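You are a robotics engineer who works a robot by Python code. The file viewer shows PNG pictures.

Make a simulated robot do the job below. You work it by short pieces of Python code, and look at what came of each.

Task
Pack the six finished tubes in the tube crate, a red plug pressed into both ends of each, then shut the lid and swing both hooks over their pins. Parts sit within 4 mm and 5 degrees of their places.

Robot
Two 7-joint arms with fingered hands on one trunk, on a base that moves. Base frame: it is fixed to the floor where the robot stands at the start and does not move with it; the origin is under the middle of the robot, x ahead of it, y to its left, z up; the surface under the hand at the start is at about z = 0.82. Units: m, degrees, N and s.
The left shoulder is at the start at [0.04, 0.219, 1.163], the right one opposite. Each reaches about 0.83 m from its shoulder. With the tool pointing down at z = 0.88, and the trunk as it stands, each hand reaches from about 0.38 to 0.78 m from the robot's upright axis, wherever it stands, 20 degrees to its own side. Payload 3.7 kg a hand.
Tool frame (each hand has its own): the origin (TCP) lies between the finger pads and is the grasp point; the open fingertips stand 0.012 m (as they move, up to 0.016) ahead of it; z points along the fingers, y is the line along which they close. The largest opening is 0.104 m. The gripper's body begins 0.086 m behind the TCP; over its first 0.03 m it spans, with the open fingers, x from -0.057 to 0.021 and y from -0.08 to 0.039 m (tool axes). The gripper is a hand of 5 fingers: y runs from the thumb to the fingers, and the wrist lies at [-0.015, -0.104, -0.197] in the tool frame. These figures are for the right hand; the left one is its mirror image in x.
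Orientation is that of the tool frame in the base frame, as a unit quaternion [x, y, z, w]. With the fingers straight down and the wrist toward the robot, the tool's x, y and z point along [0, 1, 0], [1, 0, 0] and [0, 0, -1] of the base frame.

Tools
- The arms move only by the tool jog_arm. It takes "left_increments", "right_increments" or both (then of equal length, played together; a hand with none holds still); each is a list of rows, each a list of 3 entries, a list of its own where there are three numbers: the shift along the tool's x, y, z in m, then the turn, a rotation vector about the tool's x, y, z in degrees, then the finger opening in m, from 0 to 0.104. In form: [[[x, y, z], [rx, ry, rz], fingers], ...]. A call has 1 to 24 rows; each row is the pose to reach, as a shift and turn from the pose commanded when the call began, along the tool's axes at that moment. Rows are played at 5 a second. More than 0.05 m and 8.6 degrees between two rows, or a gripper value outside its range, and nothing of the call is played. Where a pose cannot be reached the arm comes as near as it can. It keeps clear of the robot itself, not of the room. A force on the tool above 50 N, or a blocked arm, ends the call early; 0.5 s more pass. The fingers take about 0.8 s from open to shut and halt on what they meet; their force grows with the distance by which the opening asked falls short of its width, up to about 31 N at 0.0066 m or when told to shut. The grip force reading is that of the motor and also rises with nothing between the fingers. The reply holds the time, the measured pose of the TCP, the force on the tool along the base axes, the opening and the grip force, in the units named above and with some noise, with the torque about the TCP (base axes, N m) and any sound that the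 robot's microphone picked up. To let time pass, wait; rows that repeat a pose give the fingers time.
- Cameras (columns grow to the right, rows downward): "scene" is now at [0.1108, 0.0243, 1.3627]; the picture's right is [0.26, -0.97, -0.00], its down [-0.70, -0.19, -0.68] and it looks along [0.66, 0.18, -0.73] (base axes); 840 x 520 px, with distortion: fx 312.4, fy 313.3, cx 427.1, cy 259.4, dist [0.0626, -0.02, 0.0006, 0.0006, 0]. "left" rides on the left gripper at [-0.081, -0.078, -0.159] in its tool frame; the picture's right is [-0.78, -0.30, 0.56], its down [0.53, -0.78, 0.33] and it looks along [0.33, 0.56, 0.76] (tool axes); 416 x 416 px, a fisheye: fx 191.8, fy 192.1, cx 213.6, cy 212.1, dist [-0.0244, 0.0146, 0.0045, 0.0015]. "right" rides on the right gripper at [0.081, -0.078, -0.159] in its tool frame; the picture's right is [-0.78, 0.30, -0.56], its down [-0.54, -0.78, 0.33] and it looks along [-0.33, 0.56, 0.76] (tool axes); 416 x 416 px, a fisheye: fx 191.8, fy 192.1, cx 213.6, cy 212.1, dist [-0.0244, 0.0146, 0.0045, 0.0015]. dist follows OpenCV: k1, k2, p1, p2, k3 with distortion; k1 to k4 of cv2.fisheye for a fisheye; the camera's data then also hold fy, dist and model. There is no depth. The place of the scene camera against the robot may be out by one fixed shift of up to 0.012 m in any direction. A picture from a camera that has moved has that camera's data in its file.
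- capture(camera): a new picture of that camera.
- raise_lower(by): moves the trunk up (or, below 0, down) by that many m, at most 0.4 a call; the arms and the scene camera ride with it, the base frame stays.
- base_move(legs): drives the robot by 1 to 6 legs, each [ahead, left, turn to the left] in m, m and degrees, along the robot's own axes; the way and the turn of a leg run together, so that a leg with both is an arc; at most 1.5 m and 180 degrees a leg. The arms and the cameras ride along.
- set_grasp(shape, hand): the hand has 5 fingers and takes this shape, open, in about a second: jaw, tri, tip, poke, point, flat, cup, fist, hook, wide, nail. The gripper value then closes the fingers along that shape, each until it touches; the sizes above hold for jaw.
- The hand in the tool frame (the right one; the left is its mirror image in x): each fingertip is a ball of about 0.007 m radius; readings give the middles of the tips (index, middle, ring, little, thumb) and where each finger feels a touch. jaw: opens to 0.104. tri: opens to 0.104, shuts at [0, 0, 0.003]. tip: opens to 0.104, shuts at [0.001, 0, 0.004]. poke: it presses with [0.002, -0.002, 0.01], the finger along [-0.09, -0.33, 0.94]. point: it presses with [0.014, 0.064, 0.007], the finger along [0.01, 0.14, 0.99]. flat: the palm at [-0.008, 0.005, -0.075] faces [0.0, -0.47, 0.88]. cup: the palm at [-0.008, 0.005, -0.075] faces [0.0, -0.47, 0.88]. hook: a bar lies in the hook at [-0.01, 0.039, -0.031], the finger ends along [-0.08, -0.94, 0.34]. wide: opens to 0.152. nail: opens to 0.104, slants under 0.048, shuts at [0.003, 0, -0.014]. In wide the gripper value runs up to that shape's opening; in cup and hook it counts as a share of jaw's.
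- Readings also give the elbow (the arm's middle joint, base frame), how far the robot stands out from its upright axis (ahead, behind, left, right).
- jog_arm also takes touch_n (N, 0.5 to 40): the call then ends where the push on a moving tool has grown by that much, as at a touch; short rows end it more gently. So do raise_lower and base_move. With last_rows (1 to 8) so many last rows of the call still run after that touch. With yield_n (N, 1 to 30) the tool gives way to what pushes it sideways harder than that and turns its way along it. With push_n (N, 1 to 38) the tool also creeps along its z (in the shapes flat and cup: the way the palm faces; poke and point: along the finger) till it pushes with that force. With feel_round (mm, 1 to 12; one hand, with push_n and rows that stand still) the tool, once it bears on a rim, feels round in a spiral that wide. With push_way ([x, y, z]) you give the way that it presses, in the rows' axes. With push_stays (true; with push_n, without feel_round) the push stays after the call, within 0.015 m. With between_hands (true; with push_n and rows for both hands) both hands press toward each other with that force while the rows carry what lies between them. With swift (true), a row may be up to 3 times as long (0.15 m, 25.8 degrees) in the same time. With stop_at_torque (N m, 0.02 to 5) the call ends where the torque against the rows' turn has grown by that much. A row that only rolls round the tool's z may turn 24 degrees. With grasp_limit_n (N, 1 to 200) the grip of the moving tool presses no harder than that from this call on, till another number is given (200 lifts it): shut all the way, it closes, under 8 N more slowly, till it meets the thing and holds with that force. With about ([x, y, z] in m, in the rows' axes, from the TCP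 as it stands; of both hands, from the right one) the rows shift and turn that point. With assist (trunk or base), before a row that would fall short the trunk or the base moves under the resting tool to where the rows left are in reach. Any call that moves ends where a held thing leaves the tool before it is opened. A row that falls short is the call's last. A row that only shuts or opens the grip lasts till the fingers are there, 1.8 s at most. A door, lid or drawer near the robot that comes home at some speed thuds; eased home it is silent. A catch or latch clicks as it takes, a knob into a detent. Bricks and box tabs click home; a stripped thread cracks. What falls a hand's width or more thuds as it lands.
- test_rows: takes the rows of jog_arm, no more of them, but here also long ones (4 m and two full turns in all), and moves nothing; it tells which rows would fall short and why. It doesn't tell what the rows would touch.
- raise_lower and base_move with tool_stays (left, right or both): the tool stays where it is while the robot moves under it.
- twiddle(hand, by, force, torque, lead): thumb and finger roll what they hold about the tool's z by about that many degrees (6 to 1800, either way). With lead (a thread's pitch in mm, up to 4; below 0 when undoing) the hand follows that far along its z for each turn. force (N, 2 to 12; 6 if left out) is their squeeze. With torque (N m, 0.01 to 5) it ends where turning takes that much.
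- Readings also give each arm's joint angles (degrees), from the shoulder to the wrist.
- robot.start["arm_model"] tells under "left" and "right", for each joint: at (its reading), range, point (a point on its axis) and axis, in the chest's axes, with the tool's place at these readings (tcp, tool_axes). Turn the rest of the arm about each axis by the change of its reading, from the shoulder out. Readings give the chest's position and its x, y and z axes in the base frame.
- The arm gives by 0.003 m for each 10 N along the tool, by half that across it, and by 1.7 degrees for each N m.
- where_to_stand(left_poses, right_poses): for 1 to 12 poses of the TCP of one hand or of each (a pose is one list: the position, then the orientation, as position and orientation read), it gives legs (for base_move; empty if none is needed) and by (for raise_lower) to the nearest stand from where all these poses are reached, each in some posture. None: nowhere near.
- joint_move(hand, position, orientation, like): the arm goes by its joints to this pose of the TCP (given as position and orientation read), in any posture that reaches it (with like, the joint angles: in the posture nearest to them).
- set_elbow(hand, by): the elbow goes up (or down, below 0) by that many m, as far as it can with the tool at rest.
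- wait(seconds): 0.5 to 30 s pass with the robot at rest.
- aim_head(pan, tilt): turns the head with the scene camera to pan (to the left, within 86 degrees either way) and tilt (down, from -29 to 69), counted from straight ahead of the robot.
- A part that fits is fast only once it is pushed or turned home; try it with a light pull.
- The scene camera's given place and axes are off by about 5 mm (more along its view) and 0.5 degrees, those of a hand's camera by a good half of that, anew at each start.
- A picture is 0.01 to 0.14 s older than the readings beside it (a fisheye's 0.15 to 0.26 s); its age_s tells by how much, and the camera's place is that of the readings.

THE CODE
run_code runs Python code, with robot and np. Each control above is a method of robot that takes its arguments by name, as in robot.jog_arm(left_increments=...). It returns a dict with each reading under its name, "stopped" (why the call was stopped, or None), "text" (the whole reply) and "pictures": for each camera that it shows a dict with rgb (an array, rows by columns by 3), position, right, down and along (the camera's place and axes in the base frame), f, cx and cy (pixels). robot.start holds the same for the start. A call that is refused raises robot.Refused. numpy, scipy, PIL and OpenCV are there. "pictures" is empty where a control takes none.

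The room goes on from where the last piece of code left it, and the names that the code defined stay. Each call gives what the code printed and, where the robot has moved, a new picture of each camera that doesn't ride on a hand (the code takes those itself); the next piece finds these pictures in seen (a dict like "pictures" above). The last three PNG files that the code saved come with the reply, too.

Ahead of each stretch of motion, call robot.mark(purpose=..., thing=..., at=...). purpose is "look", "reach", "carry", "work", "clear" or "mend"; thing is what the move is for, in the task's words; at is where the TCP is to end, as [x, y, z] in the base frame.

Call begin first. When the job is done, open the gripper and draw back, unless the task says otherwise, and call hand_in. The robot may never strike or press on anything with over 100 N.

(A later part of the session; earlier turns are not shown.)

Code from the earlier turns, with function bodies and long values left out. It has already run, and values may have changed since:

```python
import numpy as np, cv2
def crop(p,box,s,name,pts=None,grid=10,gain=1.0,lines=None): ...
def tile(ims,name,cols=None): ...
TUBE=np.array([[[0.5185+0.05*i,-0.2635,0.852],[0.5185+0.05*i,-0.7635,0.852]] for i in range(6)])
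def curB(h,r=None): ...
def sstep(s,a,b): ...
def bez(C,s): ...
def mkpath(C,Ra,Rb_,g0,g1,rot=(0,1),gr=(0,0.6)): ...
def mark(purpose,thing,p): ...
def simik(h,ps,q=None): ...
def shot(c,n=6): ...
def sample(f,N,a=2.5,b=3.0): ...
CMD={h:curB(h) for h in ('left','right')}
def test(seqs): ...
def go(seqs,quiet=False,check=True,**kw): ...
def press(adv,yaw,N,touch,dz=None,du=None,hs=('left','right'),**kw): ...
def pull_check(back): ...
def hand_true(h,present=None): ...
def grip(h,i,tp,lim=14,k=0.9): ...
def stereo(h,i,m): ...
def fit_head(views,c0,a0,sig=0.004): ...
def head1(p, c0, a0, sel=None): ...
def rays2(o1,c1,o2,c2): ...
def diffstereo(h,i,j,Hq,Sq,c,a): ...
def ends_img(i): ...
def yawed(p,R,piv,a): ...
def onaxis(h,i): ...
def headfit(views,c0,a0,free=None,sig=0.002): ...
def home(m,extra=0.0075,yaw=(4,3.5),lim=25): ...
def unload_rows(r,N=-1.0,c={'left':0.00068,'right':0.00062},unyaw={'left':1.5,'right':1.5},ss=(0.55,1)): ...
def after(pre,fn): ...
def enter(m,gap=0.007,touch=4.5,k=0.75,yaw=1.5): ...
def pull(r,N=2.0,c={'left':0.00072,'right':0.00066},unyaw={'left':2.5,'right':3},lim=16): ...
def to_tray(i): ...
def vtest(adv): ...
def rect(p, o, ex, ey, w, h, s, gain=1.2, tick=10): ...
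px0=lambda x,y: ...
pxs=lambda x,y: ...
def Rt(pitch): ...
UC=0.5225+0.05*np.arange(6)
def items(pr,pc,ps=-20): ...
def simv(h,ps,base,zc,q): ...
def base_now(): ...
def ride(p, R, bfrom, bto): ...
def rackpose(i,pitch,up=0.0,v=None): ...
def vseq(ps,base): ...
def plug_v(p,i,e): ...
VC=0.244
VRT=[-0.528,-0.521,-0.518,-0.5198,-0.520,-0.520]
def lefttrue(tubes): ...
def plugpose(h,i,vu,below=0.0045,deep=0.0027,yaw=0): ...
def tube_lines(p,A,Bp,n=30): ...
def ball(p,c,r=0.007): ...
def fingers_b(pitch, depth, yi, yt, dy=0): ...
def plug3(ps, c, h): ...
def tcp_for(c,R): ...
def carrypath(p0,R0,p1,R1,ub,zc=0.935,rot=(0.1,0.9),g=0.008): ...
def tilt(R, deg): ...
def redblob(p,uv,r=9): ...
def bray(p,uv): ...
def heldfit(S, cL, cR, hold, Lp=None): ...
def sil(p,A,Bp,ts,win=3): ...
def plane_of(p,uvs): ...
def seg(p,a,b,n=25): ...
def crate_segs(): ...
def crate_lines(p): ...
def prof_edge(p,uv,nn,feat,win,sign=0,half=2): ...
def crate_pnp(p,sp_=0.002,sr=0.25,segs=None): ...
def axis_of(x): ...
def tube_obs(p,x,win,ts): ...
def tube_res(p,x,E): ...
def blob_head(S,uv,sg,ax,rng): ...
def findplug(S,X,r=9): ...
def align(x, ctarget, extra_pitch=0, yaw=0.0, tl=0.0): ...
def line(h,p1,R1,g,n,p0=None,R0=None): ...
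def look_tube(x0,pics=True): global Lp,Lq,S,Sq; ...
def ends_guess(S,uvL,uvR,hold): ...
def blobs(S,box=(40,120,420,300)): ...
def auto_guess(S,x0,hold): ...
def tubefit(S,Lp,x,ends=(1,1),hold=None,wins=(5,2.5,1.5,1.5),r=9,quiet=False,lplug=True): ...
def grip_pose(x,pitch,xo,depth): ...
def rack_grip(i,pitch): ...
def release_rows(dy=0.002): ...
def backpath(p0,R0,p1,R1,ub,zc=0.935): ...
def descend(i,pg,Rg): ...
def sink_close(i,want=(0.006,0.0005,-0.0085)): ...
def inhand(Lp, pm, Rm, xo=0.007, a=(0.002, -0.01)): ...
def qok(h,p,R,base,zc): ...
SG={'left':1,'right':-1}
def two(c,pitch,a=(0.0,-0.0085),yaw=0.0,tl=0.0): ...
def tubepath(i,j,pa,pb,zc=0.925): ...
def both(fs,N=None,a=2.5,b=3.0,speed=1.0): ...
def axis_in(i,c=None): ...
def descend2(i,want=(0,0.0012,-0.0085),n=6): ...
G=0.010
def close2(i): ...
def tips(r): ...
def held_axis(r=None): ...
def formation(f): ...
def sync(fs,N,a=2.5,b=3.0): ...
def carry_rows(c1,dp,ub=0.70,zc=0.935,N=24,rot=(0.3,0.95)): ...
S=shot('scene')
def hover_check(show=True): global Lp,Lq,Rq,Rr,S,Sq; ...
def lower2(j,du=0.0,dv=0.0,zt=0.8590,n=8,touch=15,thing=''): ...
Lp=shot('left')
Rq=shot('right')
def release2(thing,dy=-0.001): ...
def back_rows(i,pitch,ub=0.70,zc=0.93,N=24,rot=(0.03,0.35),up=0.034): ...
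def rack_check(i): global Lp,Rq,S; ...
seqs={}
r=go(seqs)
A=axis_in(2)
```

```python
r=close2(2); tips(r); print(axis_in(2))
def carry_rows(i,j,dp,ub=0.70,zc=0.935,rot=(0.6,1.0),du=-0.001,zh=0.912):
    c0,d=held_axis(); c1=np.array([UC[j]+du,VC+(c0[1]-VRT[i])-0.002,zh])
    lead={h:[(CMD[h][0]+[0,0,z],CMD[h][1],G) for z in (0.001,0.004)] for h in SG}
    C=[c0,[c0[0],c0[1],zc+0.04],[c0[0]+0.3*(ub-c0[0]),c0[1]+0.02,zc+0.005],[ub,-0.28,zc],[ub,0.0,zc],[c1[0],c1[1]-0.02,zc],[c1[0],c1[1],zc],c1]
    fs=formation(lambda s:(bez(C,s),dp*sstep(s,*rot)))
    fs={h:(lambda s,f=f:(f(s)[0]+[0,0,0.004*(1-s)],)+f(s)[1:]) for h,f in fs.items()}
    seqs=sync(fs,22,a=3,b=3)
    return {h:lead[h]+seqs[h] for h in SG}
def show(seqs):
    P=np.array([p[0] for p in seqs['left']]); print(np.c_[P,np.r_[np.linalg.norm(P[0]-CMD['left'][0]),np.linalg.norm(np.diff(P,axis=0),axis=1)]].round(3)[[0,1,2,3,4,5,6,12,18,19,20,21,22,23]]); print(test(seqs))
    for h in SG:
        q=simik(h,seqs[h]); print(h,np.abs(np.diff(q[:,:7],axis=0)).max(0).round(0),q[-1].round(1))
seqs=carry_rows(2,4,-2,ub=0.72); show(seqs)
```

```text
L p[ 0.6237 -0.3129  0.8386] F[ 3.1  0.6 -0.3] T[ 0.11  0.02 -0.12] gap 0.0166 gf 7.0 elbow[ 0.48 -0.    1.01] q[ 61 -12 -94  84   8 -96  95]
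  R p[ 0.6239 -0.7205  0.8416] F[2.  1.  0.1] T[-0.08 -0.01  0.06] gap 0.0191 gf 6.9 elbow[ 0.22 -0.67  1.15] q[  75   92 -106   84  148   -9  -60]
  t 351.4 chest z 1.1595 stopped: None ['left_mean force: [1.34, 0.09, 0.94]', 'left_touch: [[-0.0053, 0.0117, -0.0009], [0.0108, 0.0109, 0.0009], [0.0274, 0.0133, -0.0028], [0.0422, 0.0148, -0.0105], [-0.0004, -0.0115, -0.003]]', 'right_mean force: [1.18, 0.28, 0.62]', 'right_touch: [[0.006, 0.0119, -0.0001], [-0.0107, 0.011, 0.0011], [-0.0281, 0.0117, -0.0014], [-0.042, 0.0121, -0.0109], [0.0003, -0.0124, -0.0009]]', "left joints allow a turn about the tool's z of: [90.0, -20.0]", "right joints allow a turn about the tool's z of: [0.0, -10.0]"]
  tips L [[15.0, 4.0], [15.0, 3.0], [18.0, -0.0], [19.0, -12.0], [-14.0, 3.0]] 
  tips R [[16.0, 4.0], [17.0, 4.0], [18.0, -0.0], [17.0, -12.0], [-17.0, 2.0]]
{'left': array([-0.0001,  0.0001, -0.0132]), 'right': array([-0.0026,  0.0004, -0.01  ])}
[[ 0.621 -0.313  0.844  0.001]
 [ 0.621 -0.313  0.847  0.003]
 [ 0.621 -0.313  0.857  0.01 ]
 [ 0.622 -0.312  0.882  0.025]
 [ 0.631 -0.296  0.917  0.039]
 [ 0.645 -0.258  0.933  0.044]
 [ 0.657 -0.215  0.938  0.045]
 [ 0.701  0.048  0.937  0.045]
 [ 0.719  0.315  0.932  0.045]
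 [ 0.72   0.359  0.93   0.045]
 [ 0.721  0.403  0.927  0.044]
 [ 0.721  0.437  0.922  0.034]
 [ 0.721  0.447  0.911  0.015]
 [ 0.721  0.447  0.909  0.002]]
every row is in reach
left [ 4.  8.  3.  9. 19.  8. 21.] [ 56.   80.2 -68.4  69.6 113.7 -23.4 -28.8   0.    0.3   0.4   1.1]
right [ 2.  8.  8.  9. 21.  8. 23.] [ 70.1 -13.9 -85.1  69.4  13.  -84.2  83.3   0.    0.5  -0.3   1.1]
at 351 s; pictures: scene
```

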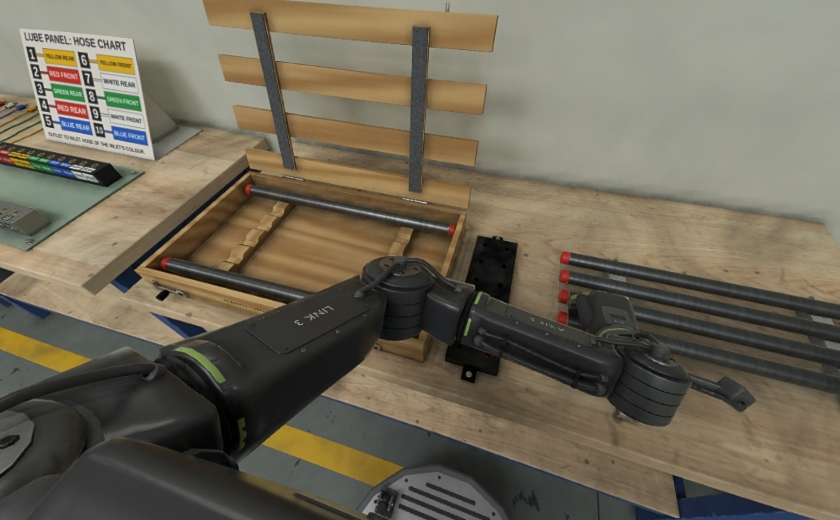

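```python
AHH={}
def set_hold(i):
    A=axis_in(i)
    for h in SG: AHH[h]=np.array([0,-0.0008,A[h][2]*0.85+0.0008])
def held_axis(r=None):
    P={h:curB(h,r)[0]+curB(h,r)[1]@AHH[h] for h in SG}; return (P['left']+P['right'])/2,P['left']-P['right']
def lower2(j,du=0.0,dv=0.0,zt=0.8590,n=8,touch=15,thing=''):
    c,d=held_axis(); seqs={}
    for h in SG:
        pm,Rm=curB(h); a=pm+Rm@AHH[h]; pc,Rc=CMD[h]
        sh=np.array([UC[j]+du-a[0],VC+dv-c[1],zt-a[2]])
        seqs[h]=sample(mkpath([pc,pc+sh*[1,1,0.2],pc+sh*[1,1,0.5],pc+sh],Rc,Rc,G,G),n,a=2,b=3)
    mark('carry',thing,seqs['left'][-1][0])
    r=go(seqs,touch_n=touch); tips(r); print(held_axis()); return r
set_hold(2); print(AHH,held_axis()[0],VRT[2])
seqs=carry_rows(2,4,-2,ub=0.72)
mark('carry','tube 3',seqs['left'][-1][0])
r=go(seqs,grasp_limit_n=24); tips(r)
c,ax=hover_check()
tile([crop(Lp,(130,150,330,350),4,None,gain=1.4,grid=20),crop(Rq,(96,150,296,350),4,None,gain=1.4,grid=20)],'a.png')
```

```text
{'left': array([ 0.    , -0.0008, -0.0105]), 'right': array([ 0.    , -0.0008, -0.0077])} [ 0.6204 -0.5167  0.8486] -0.518
  L p[0.7231 0.4481 0.9034] F[-0.4  2.1 -9.7] T[ 0.06 -0.02 -0.1 ] gap 0.0135 gf 16.3 elbow[0.28 0.39 1.14] q[ 65  82 -80  72 114 -21 -27]
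  R p[0.7244 0.0414 0.9068] F[ 0.1 -1.6 -9.8] T[-0.12 -0.03  0.12] gap 0.0148 gf 21.9 elbow[ 0.51 -0.27  1.07] q[ 73 -13 -88  71  16 -84  87]
  t 356.7 chest z 1.1596 stopped: None ['left_touch: [[-0.0065, 0.011, -0.002], [0.0105, 0.0101, 0.0001], [0.028, 0.0118, -0.0029], [0.042, 0.0133, -0.0105], [-0.0004, -0.012, -0.0047]]', 'right_touch: [[0.0074, 0.0091, 0.0009], [-0.0111, 0.0099, 0.0006], [-0.0282, 0.0116, -0.0004], [-0.0432, 0.0119, -0.0117], [0.0002, -0.0133, -0.0011]]', "left joints allow a turn about the tool's z of: [0.0, 0.0]", "right joints allow a turn about the tool's z of: [20.0, -120.0]"]
  tips L [[13.0, 4.0], [13.0, 4.0], [16.0, -0.0], [18.0, -12.0], [-14.0, 3.0]] 
  tips R [[13.0, 3.0], [14.0, 3.0], [16.0, 1.0], [17.0, -12.0], [-16.0, 3.0]]
scene corr [-2.   0.9  0.2] 177 hands give centre [0.72   0.2448 0.9134] yaw,tilt [ 0.31 -0.11]
 end 1 hidden
 end -1 hidden
  left true-read [ 0.9 -1.   0.6] 67
  right true-read [-1.4 -1.5  0.3] 78
at 357 s; pictures: scene, a.png
```

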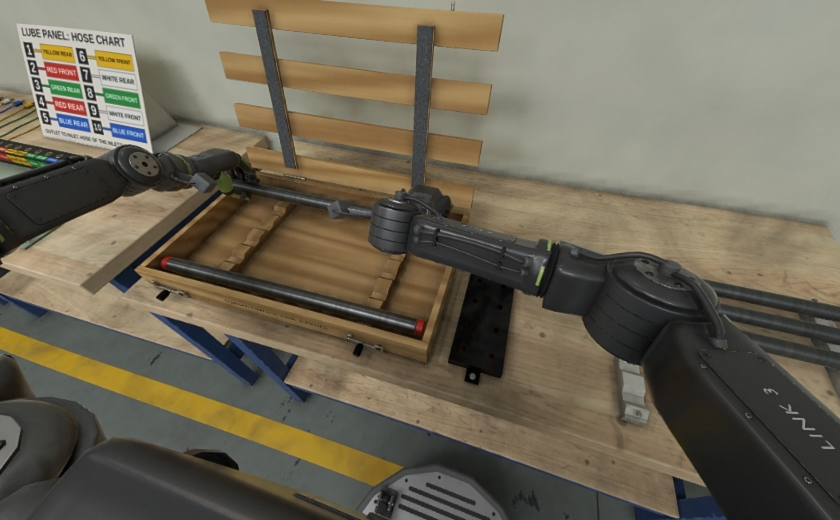

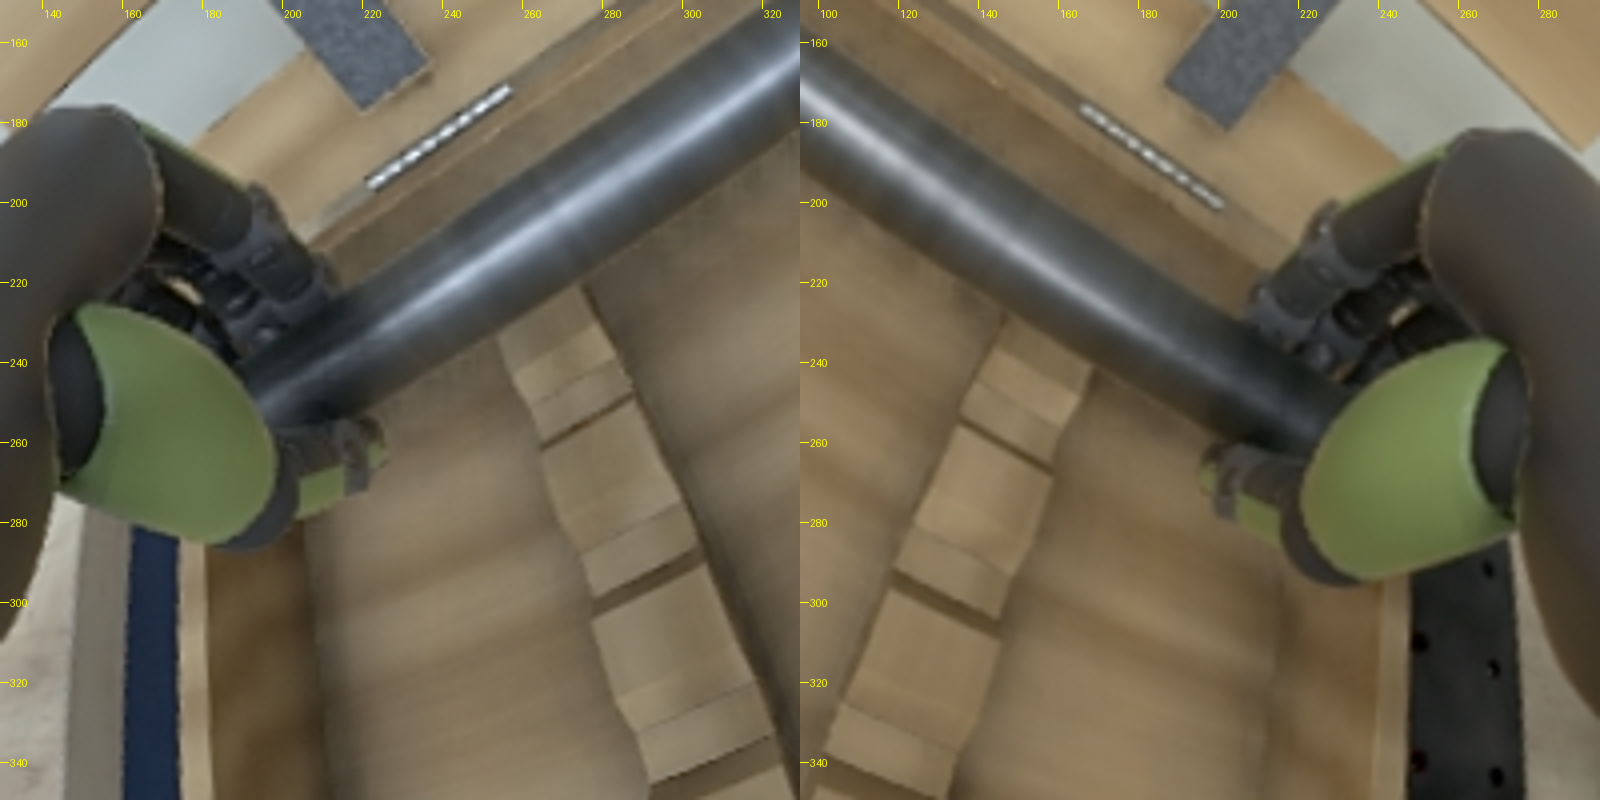

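```python
r=lower2(4,du=-0.001,dv=0.002,thing='tube 3')
Lp=shot('left'); Rq=shot('right')
tile([crop(Lp,(130,150,330,350),4,None,gain=1.4,grid=20),crop(Rq,(96,150,296,350),4,None,gain=1.4,grid=20)],'a.png')
```

```text
L p[0.7267 0.4499 0.8494] F[ 1.  -0.1 -7.4] T[ 0.05  0.02 -0.2 ] gap 0.0136 gf 17.4 elbow[0.3  0.39 1.11] q[ 55  77 -75  66 127 -16 -42]
  R p[0.7257 0.0421 0.8539] F[ 1.8  0.6 -5.3] T[-0.18  0.02  0.23] gap 0.0152 gf 22.7 elbow[ 0.49 -0.26  1.05] q[ 67 -14 -92  66  12 -79  89]
  t 359.5 chest z 1.1596 stopped: None ['left_touch: [[-0.0066, 0.0115, -0.0015], [0.0107, 0.0099, -0.0001], [0.0267, 0.0125, -0.0018], [0.0425, 0.014, -0.0116], [0.0002, -0.011, -0.0035]]', 'right_touch: [[0.0065, 0.0113, 0.0], [-0.0106, 0.0102, 0.0005], [-0.0281, 0.0113, -0.0012], [-0.0419, 0.013, -0.0113], [-0.0002, -0.0124, -0.0015]]', "left joints allow a turn about the tool's z of: [40.0, 0.0]", "right joints allow a turn about the tool's z of: [10.0, -70.0]"]
  tips L [[13.0, 4.0], [13.0, 4.0], [17.0, 1.0], [18.0, -12.0], [-14.0, 3.0]] 
  tips R [[13.0, 3.0], [14.0, 3.0], [16.0, 1.0], [16.0, -12.0], [-15.0, 2.0]]
(array([0.7225, 0.246 , 0.86  ]), array([ 0.0001,  0.4079, -0.0019]))
at 360 s; pictures: scene, a.png
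```

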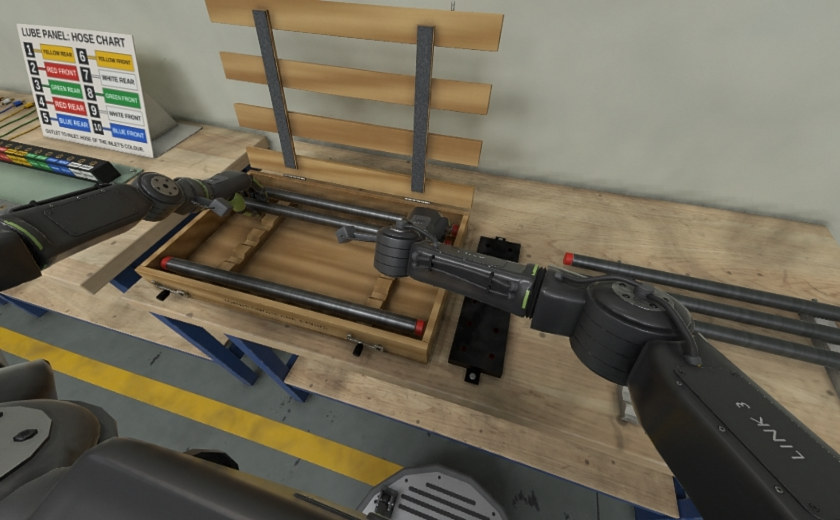

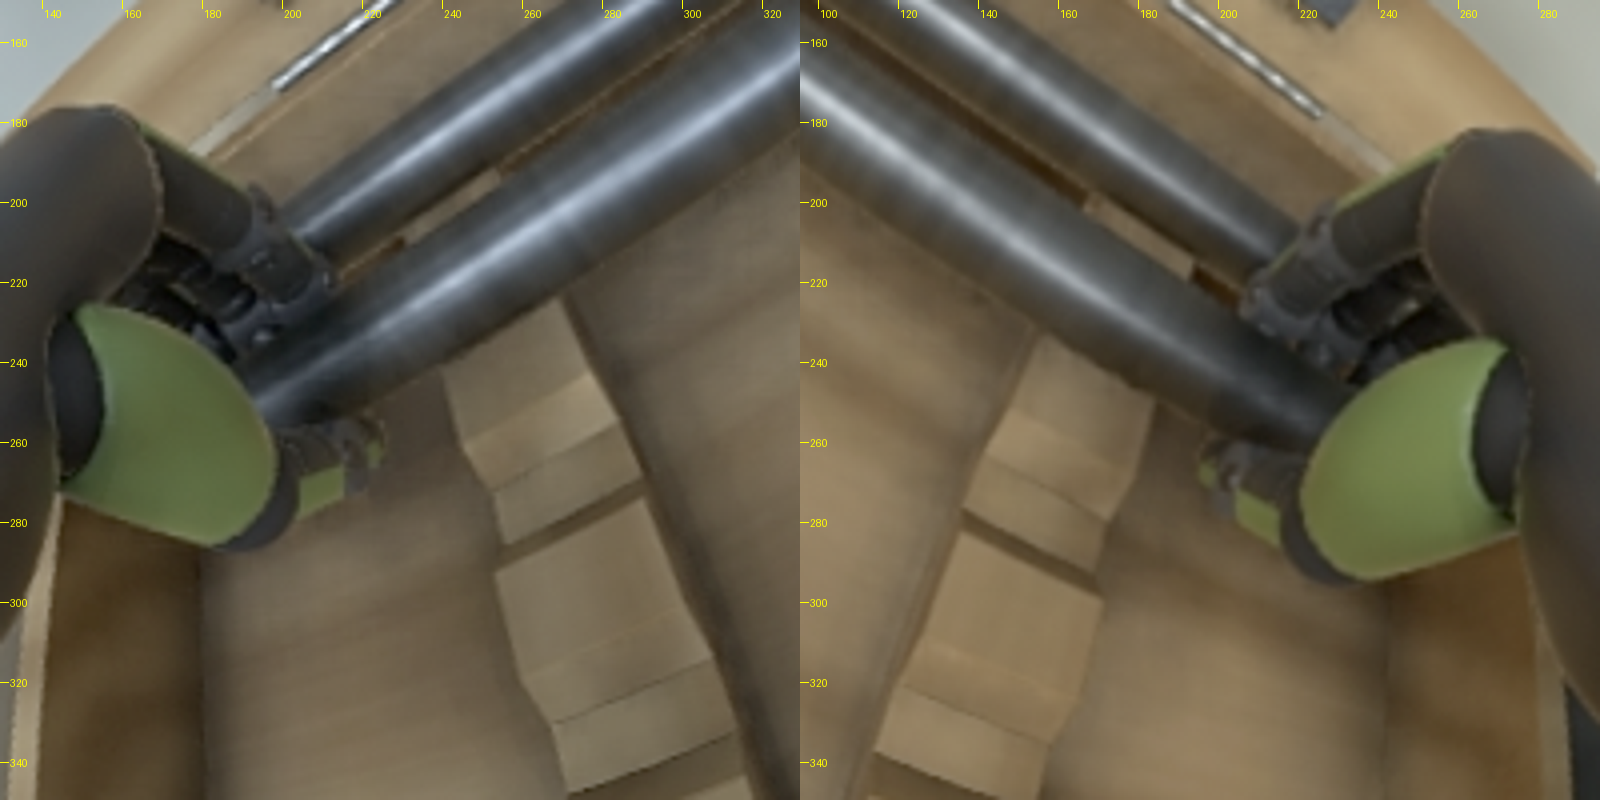

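```python
GO=0.030
def release2(thing,dy=-0.001):
    seqs={h:[(CMD[h][0]+CMD[h][1]@np.array([0,y*dy,z]),CMD[h][1],g) for y,z,g in ((0.5,-0.001,0.018),(1,-0.005,0.024),(1,-0.013,GO))] for h in SG}
    mark('clear',thing,seqs['left'][-1][0]); return go(seqs)
r=release2('tube 3')
if r['stopped'] is None and 'heard' not in r['text'] and max(np.linalg.norm(r[h+'_wrist_force']) for h in SG)<6:
    seqs=back_rows(3,-18,up=0.022); show(seqs)
    mark('reach','tube 4',seqs['left'][-1][0]); r=go(seqs); rack_check(3)
```

```text
L p[0.7203 0.4466 0.861 ] F[ 0.7 -0.   0.8] T[ 0.02  0.02 -0.01] gap 0.0316 gf 0.0 elbow[0.29 0.39 1.12] q[ 56  79 -76  69 124 -16 -38]
  R p[0.7195 0.0382 0.8624] F[3.2 1.8 0.5] T[ 0.01 -0.03  0.02] gap 0.0288 gf 0.1 elbow[ 0.49 -0.27  1.05] q[ 68 -13 -92  68  13 -81  90]
  t 361.4 chest z 1.1609 stopped: None ['right_touch: [[0.0059, 0.0181, 0.0044], [-0.0108, 0.018, 0.0044], [-0.0267, 0.0164, 0.0003], -, -]', "left joints allow a turn about the tool's z of: [50.0, 0.0]", "right joints allow a turn about the tool's z of: [20.0, -70.0]"]
[[ 0.717  0.448  0.872  0.008]
 [ 0.711  0.447  0.891  0.02 ]
 [ 0.703  0.43   0.915  0.03 ]
 [ 0.7    0.391  0.926  0.041]
 [ 0.699  0.35   0.93   0.041]
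 [ 0.698  0.309  0.931  0.041]
 [ 0.697  0.268  0.932  0.041]
 [ 0.689  0.022  0.929  0.041]
 [ 0.67  -0.223  0.916  0.041]
 [ 0.665 -0.263  0.91   0.041]
 [ 0.661 -0.299  0.897  0.038]
 [ 0.662 -0.314  0.876  0.026]
 [ 0.665 -0.315  0.865  0.012]
 [ 0.665 -0.315  0.864  0.001]]
every row is in reach
left [ 4.  8.  2. 10. 21.  8. 23.] [ 60.5 -13.2 -86.4  76.9   4.7 -91.1  86.8   0.    0.5  -0.    1. ]
right [ 3.  8.  2.  9. 26.  8. 27.] [ 48.4  85.7 -72.9  75.8 134.6 -14.7 -47.    0.    0.2  -0.7   1.1]
  L p[ 0.6666 -0.3148  0.8613] F[-0.2 -0.1 -0.3] T[ 0.04 -0.03 -0.02] gap 0.0311 gf 0.0 elbow[ 0.49 -0.    1.03] q[ 65 -12 -91  78  10 -91  91]
  R p[ 0.6654 -0.7257  0.8612] F[-0.4  0.4 -0.2] T[-0.02  0.01 -0.02] gap 0.0284 gf 0.0 elbow[ 0.24 -0.67  1.14] q[ 63  86 -88  78 136 -13 -47]
  t 367.4 chest z 1.1609 stopped: None ["left joints allow a turn about the tool's z of: [150.0, -20.0]", "right joints allow a turn about the tool's z of: [0.0, -70.0]"]
{'left': array([-0.    ,  0.0001,  0.0106]), 'right': array([0.0008, 0.0026, 0.0113])}
at 367 s; pictures: scene, a.png, s.png
```

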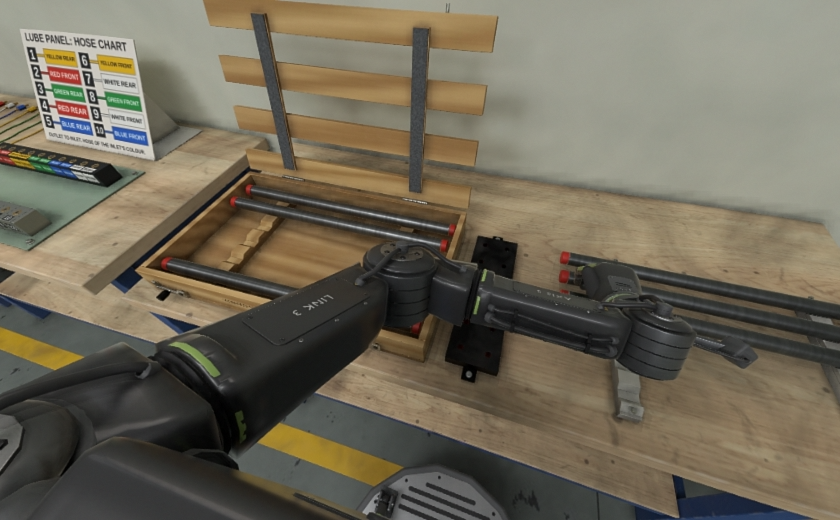

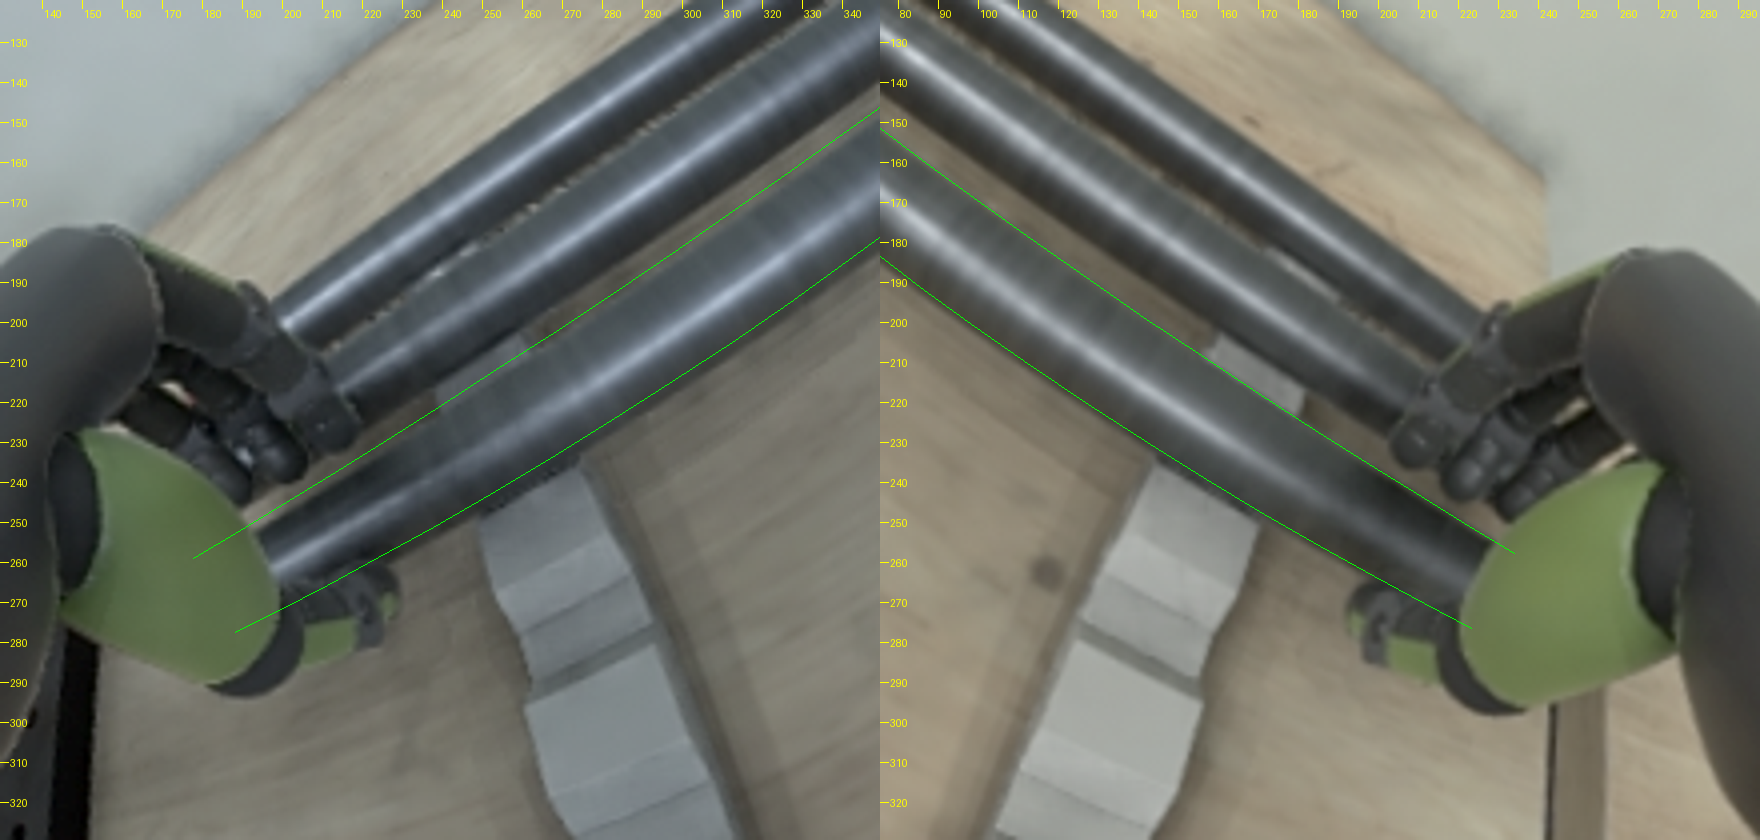

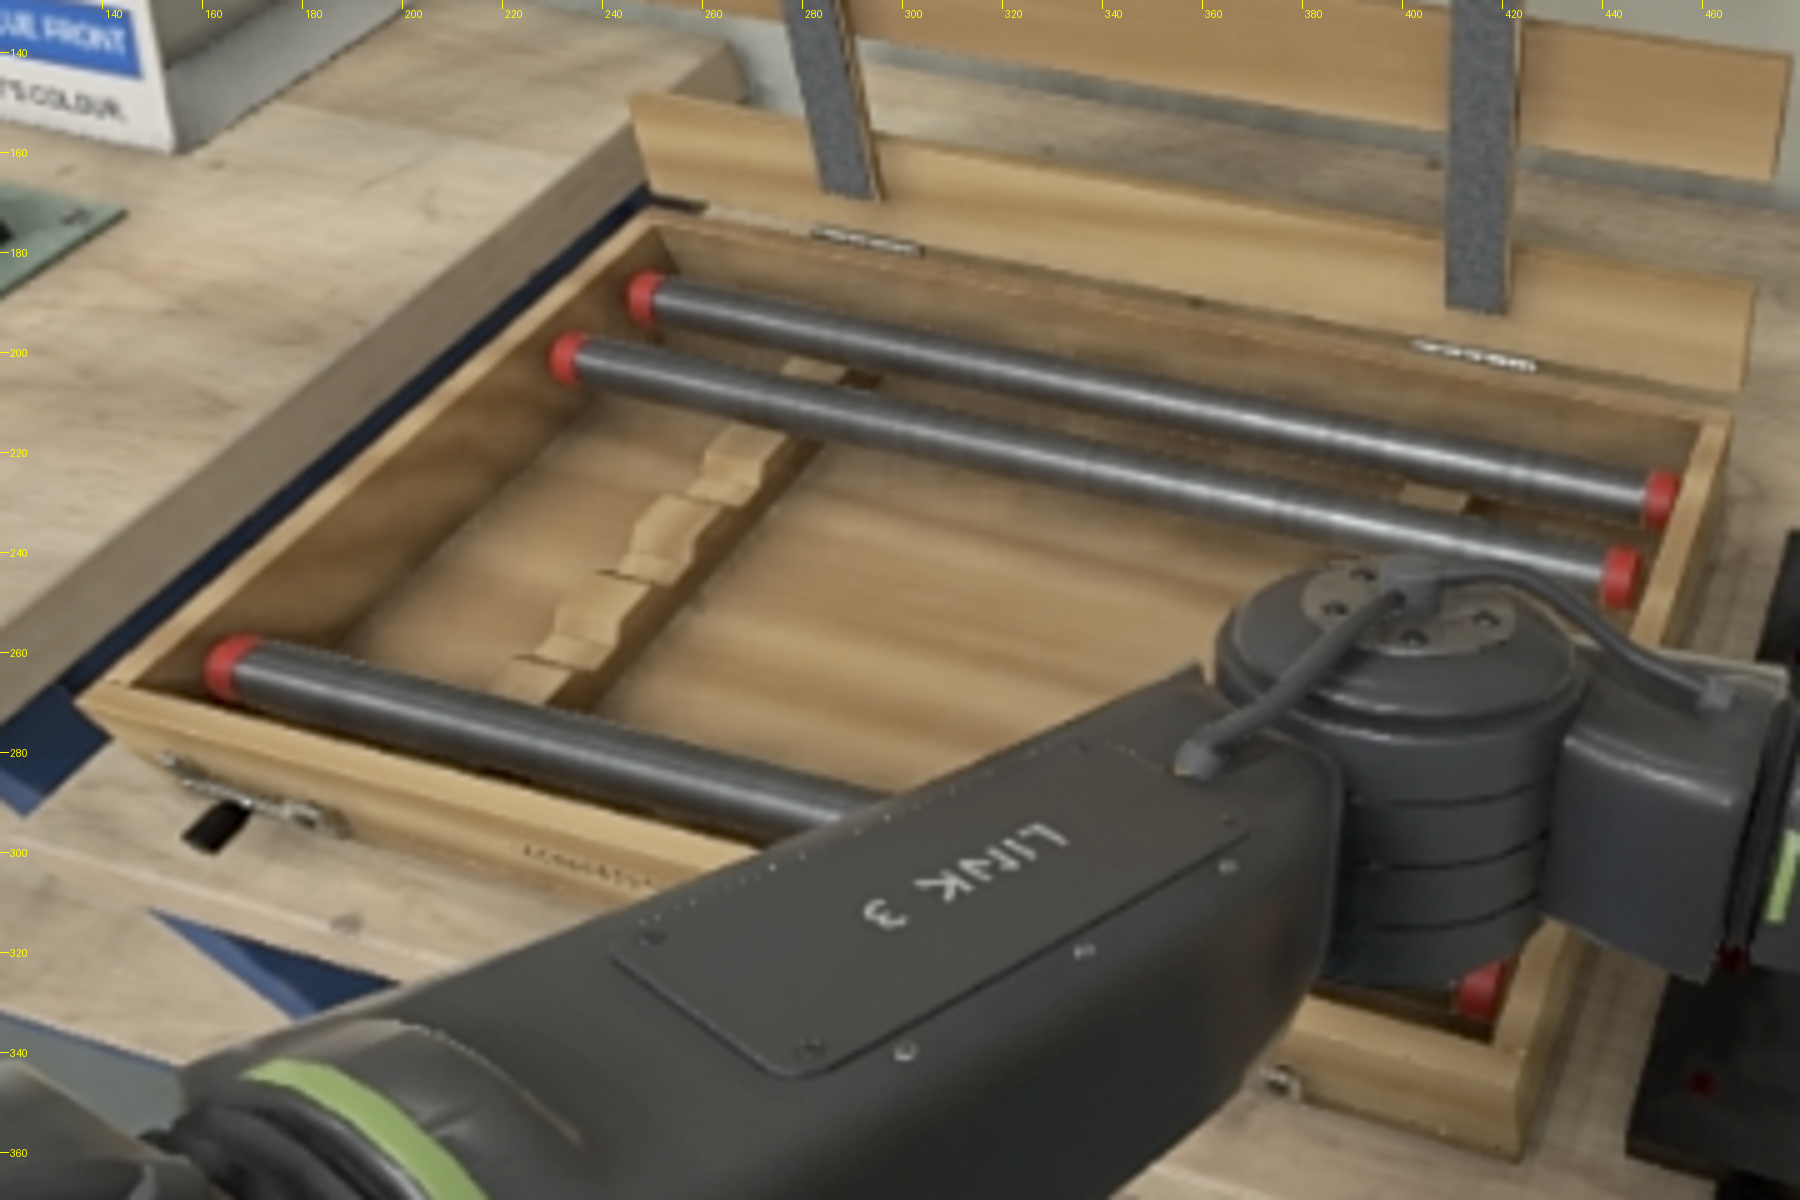

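```python
def grab2(i,want=(0,0.0013,-0.008)):
    A=axis_in(i); seqs={}
    for h in SG:
        pm,Rm=curB(h); pc,Rc=CMD[h]; d=Rm@(A[h]-np.array(want)); lat=d-Rm[:,2]*(d@Rm[:,2])
        seqs[h]=[(pc+lat*k+(d-lat)*t,Rc,GO) for k,t in ((0.7,0.25),(1,0.65),(1,0.92),(1,1))]+[(pc+d,Rc,G)]
    mark('reach',f'tube {i+1}',seqs['left'][-1][0])
    r=go(seqs,grasp_limit_n=7); tips(r); A=axis_in(i); print(A)
    ok=r['stopped'] is None and 'heard' not in r['text'] and all(-0.015<A[h][2]<-0.0068 for h in SG) and all(r[h+'_finger_gap']<0.0232 for h in SG)
    return ok
ok=grab2(3); print(ok)
```

```text
L p[ 0.6731 -0.3148  0.8418] F[ 3.  -0.6 -0.7] T[ 0.09  0.01 -0.07] gap 0.0201 gf 6.9 elbow[ 0.49 -0.01  1.02] q[ 63 -12 -92  76   8 -88  92]
  R p[ 0.6743 -0.7255  0.842 ] F[ 1.7 -0.5  0.1] T[-0.07 -0.02  0.1 ] gap 0.0216 gf 7.1 elbow[ 0.26 -0.67  1.13] q[ 58  84 -86  74 145 -12 -56]
  t 369.6 chest z 1.1599 stopped: None ['left_touch: [[-0.0058, 0.012, -0.0002], [0.0111, 0.0118, 0.0006], [0.0283, 0.0132, -0.0022], [0.0416, 0.013, -0.0119], [-0.0009, -0.0129, -0.0015]]', 'right_touch: [[0.0071, 0.0124, -0.0001], [-0.0103, 0.0121, 0.0001], [-0.028, 0.0128, -0.0013], [-0.0425, 0.0135, -0.0106], [-0.0003, -0.0127, -0.0003]]', "left joints allow a turn about the tool's z of: [80.0, -20.0]", "right joints allow a turn about the tool's z of: [0.0, -60.0]"]
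  tips L [[16.0, 4.0], [16.0, 4.0], [18.0, -0.0], [17.0, -12.0], [-17.0, 4.0]] 
  tips R [[16.0, 2.0], [17.0, 3.0], [18.0, -0.0], [16.0, -12.0], [-17.0, 2.0]]
{'left': array([ 0.0001, -0.    , -0.01  ]), 'right': array([ 0.0007,  0.0002, -0.0097])}
True
at 370 s; pictures: scene
```

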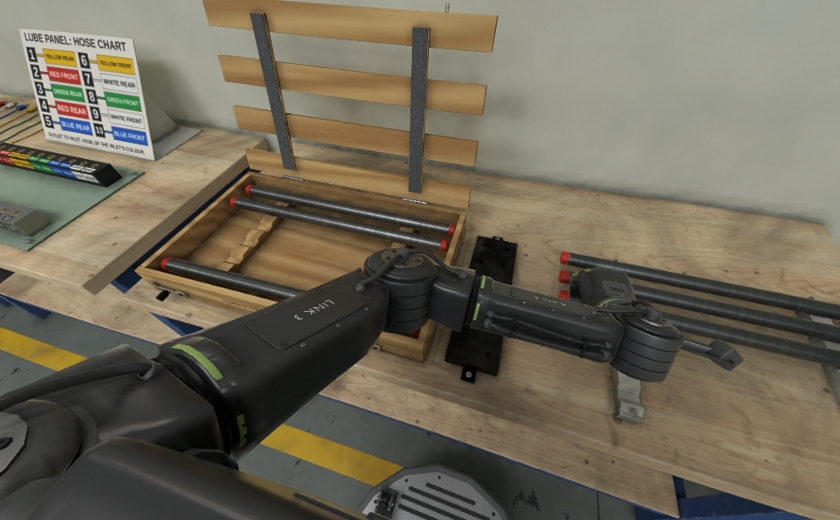

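```python
set_hold(3); OFF=VRT[3]-held_axis()[0][1]; print(OFF)
seqs=carry_rows(3,3,1,ub=0.70); show(seqs)
mark('carry','tube 4',seqs['left'][-1][0])
r=go(seqs,grasp_limit_n=24); tips(r)
c,ax=hover_check(); print('tube centre v by the hands',c[1]+OFF, [(CMD[h][0]-curB(h)[0]).round(4) for h in SG])
```

```text
0.00040636149331785276
[[ 0.67  -0.315  0.847  0.001]
 [ 0.67  -0.315  0.85   0.003]
 [ 0.67  -0.315  0.86   0.01 ]
 [ 0.67  -0.313  0.885  0.025]
 [ 0.673 -0.297  0.92   0.039]
 [ 0.677 -0.256  0.934  0.044]
 [ 0.681 -0.212  0.938  0.044]
 [ 0.688  0.052  0.936  0.044]
 [ 0.68   0.317  0.931  0.044]
 [ 0.677  0.361  0.93   0.044]
 [ 0.674  0.404  0.927  0.044]
 [ 0.672  0.437  0.922  0.033]
 [ 0.671  0.447  0.911  0.015]
 [ 0.671  0.447  0.909  0.002]]
every row is in reach
left [ 3.  8.  3.  9. 22.  8. 23.] [ 56.   89.6 -74.   80.3 115.5 -20.  -26.6   0.    0.2   0.4   1.2]
right [ 4.  8.  3.  9. 21.  8. 22.] [ 68.2 -13.  -85.5  79.4  13.2 -93.1  85.8   0.    0.5  -0.3   1. ]
  L p[0.6735 0.4477 0.9046] F[ 0.5  3.2 -9.8] T[ 0.08 -0.04 -0.07] gap 0.0148 gf 23.8 elbow[0.24 0.4  1.15] q[ 67  90 -84  83 109 -20 -20]
  R p[0.6758 0.0373 0.9068] F[ -0.6  -2.9 -10.4] T[-0.08  0.01  0.15] gap 0.0154 gf 23.5 elbow[ 0.51 -0.28  1.08] q[ 74 -11 -91  82  20 -92  92]
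  t 374.9 chest z 1.1587 stopped: None ['left_touch: [[-0.0047, 0.0116, 0.0013], [0.0123, 0.0103, 0.0009], [0.0277, 0.012, -0.002], [0.0431, 0.0127, -0.0121], [-0.0001, -0.0124, -0.0005]]', 'right_touch: [[0.0054, 0.0111, 0.0015], [-0.0105, 0.0107, 0.0012], [-0.0273, 0.0118, -0.0015], [-0.0433, 0.0129, -0.0115], [0.0002, -0.0131, -0.0011]]', "left joints allow a turn about the tool's z of: [0.0, 0.0]", "right joints allow a turn about the tool's z of: [30.0, -140.0]"]
  tips L [[14.0, 4.0], [14.0, 4.0], [17.0, 1.0], [15.0, -12.0], [-17.0, 2.0]] 
  tips R [[14.0, 3.0], [15.0, 4.0], [16.0, 0.0], [16.0, -13.0], [-16.0, 3.0]]
scene corr [-2.1  0.8 -0.2] 191 hands give centre [0.6716 0.2424 0.9127] yaw,tilt [ 0.33 -0.28]
 end 1 hidden
 end -1 hidden
  left true-read [-0.5  0.6 -0.2] 60
  right true-read [-0.1 -1.   0.6] 67
tube centre v by the hands 0.24284976856175944 [array([-0.0026, -0.0006,  0.0043]), array([-0.0023,  0.0007,  0.0022])]
at 375 s; pictures: scene
```

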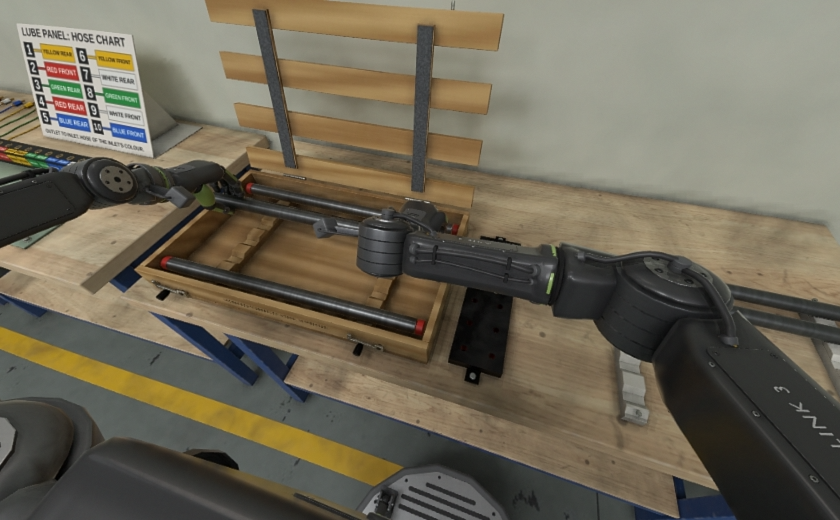

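```python
r=lower2(3,du=-0.0015,dv=-OFF,zt=0.858,thing='tube 4')
def seated(r):
    c,d=held_axis()
    return 'heard' not in r['text'] and c[2]<0.8645 and abs(d[2])<0.005 and all(r[h+'_wrist_force'][2]>-8.5 for h in SG)
if seated(r):
    r=release2('tube 4')
    if r['stopped'] is None and 'heard' not in r['text'] and max(np.linalg.norm(r[h+'_wrist_force']) for h in SG)<6:
        seqs=back_rows(4,-18,up=0.022,ub=0.71); 
        mark('reach','tube 5',seqs['left'][-1][0]); r=go(seqs); rack_check(4)
```

```text
L p[0.6725 0.4512 0.8554] F[ 2.9  0.2 -5.9] T[ 0.19  0.05 -0.21] gap 0.0149 gf 23.3 elbow[0.25 0.4  1.14] q[ 60  87 -86  78 129 -12 -40]
  R p[0.6752 0.0394 0.8555] F[ 2.9 -0.5 -3.6] T[-0.16  0.02  0.26] gap 0.0154 gf 23.9 elbow[ 0.49 -0.27  1.04] q[ 67 -12 -93  77  13 -88  93]
  t 377.8 chest z 1.161 stopped: None ['left_touch: [[-0.0059, 0.0105, -0.0001], [0.0111, 0.0103, 0.0007], [0.0282, 0.012, -0.0019], [0.0422, 0.0127, -0.0119], [0.0006, -0.0119, -0.0026]]', 'right_touch: [[0.0057, 0.0118, 0.0], [-0.0111, 0.0107, 0.001], [-0.0283, 0.0119, -0.0021], [-0.0421, 0.013, -0.0109], [-0.0002, -0.0119, -0.0021]]', "left joints allow a turn about the tool's z of: [0.0, 0.0]", "right joints allow a turn about the tool's z of: [20.0, -80.0]"]
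  tips L [[14.0, 4.0], [14.0, 4.0], [17.0, 1.0], [18.0, -13.0], [-15.0, 3.0]] 
  tips R [[14.0, 3.0], [15.0, 4.0], [18.0, -0.0], [17.0, -12.0], [-15.0, 2.0]]
(array([0.6708, 0.2453, 0.8625]), array([-0.0028,  0.4118,  0.0001]))
  L p[0.6649 0.4516 0.8675] F[-0.  -0.1  1.7] T[ 0.02 -0.06  0.  ] gap 0.0327 gf 0.1 elbow[0.24 0.4  1.15] q[ 61  88 -85  80 126 -13 -37]
  R p[0.6675 0.0389 0.8654] F[ 0.7 -0.6  0.9] T[ 0.02 -0.02  0.03] gap 0.0329 gf 0.1 elbow[ 0.49 -0.27  1.04] q[ 67 -12 -92  79  13 -90  92]
  t 378.9 chest z 1.1606 stopped: None ['left_touch: [[-0.0056, 0.0176, 0.0057], [0.0108, 0.0177, 0.0061], -, -, -]', 'right_touch: [[0.0052, 0.0182, 0.0056], [-0.0105, 0.0176, 0.0053], -, -, -]', "left joints allow a turn about the tool's z of: [0.0, 0.0]", "right joints allow a turn about the tool's z of: [20.0, -80.0]"]
  L p[ 0.7179 -0.3132  0.8603] F[ 0.2  0.3 -0.2] T[ 0.05 -0.01 -0.02] gap 0.0286 gf 0.1 elbow[ 0.49 -0.01  1.04] q[ 67 -13 -90  68  11 -82  88]
  R p[ 0.717  -0.7224  0.8613] F[ 0.1 -0.  -0.2] T[0.02 0.01 0.  ] gap 0.029 gf 0.0 elbow[ 0.29 -0.66  1.12] q[ 61  78 -82  68 125 -18 -38]
  t 385.0 chest z 1.1606 stopped: None ["left joints allow a turn about the tool's z of: [80.0, -20.0]", "right joints allow a turn about the tool's z of: [0.0, -50.0]"]
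{'left': array([-0.0019, -0.0009,  0.0092]), 'right': array([-0.0027,  0.001 ,  0.0109])}
at 385 s; pictures: scene, a.png, s.png
```

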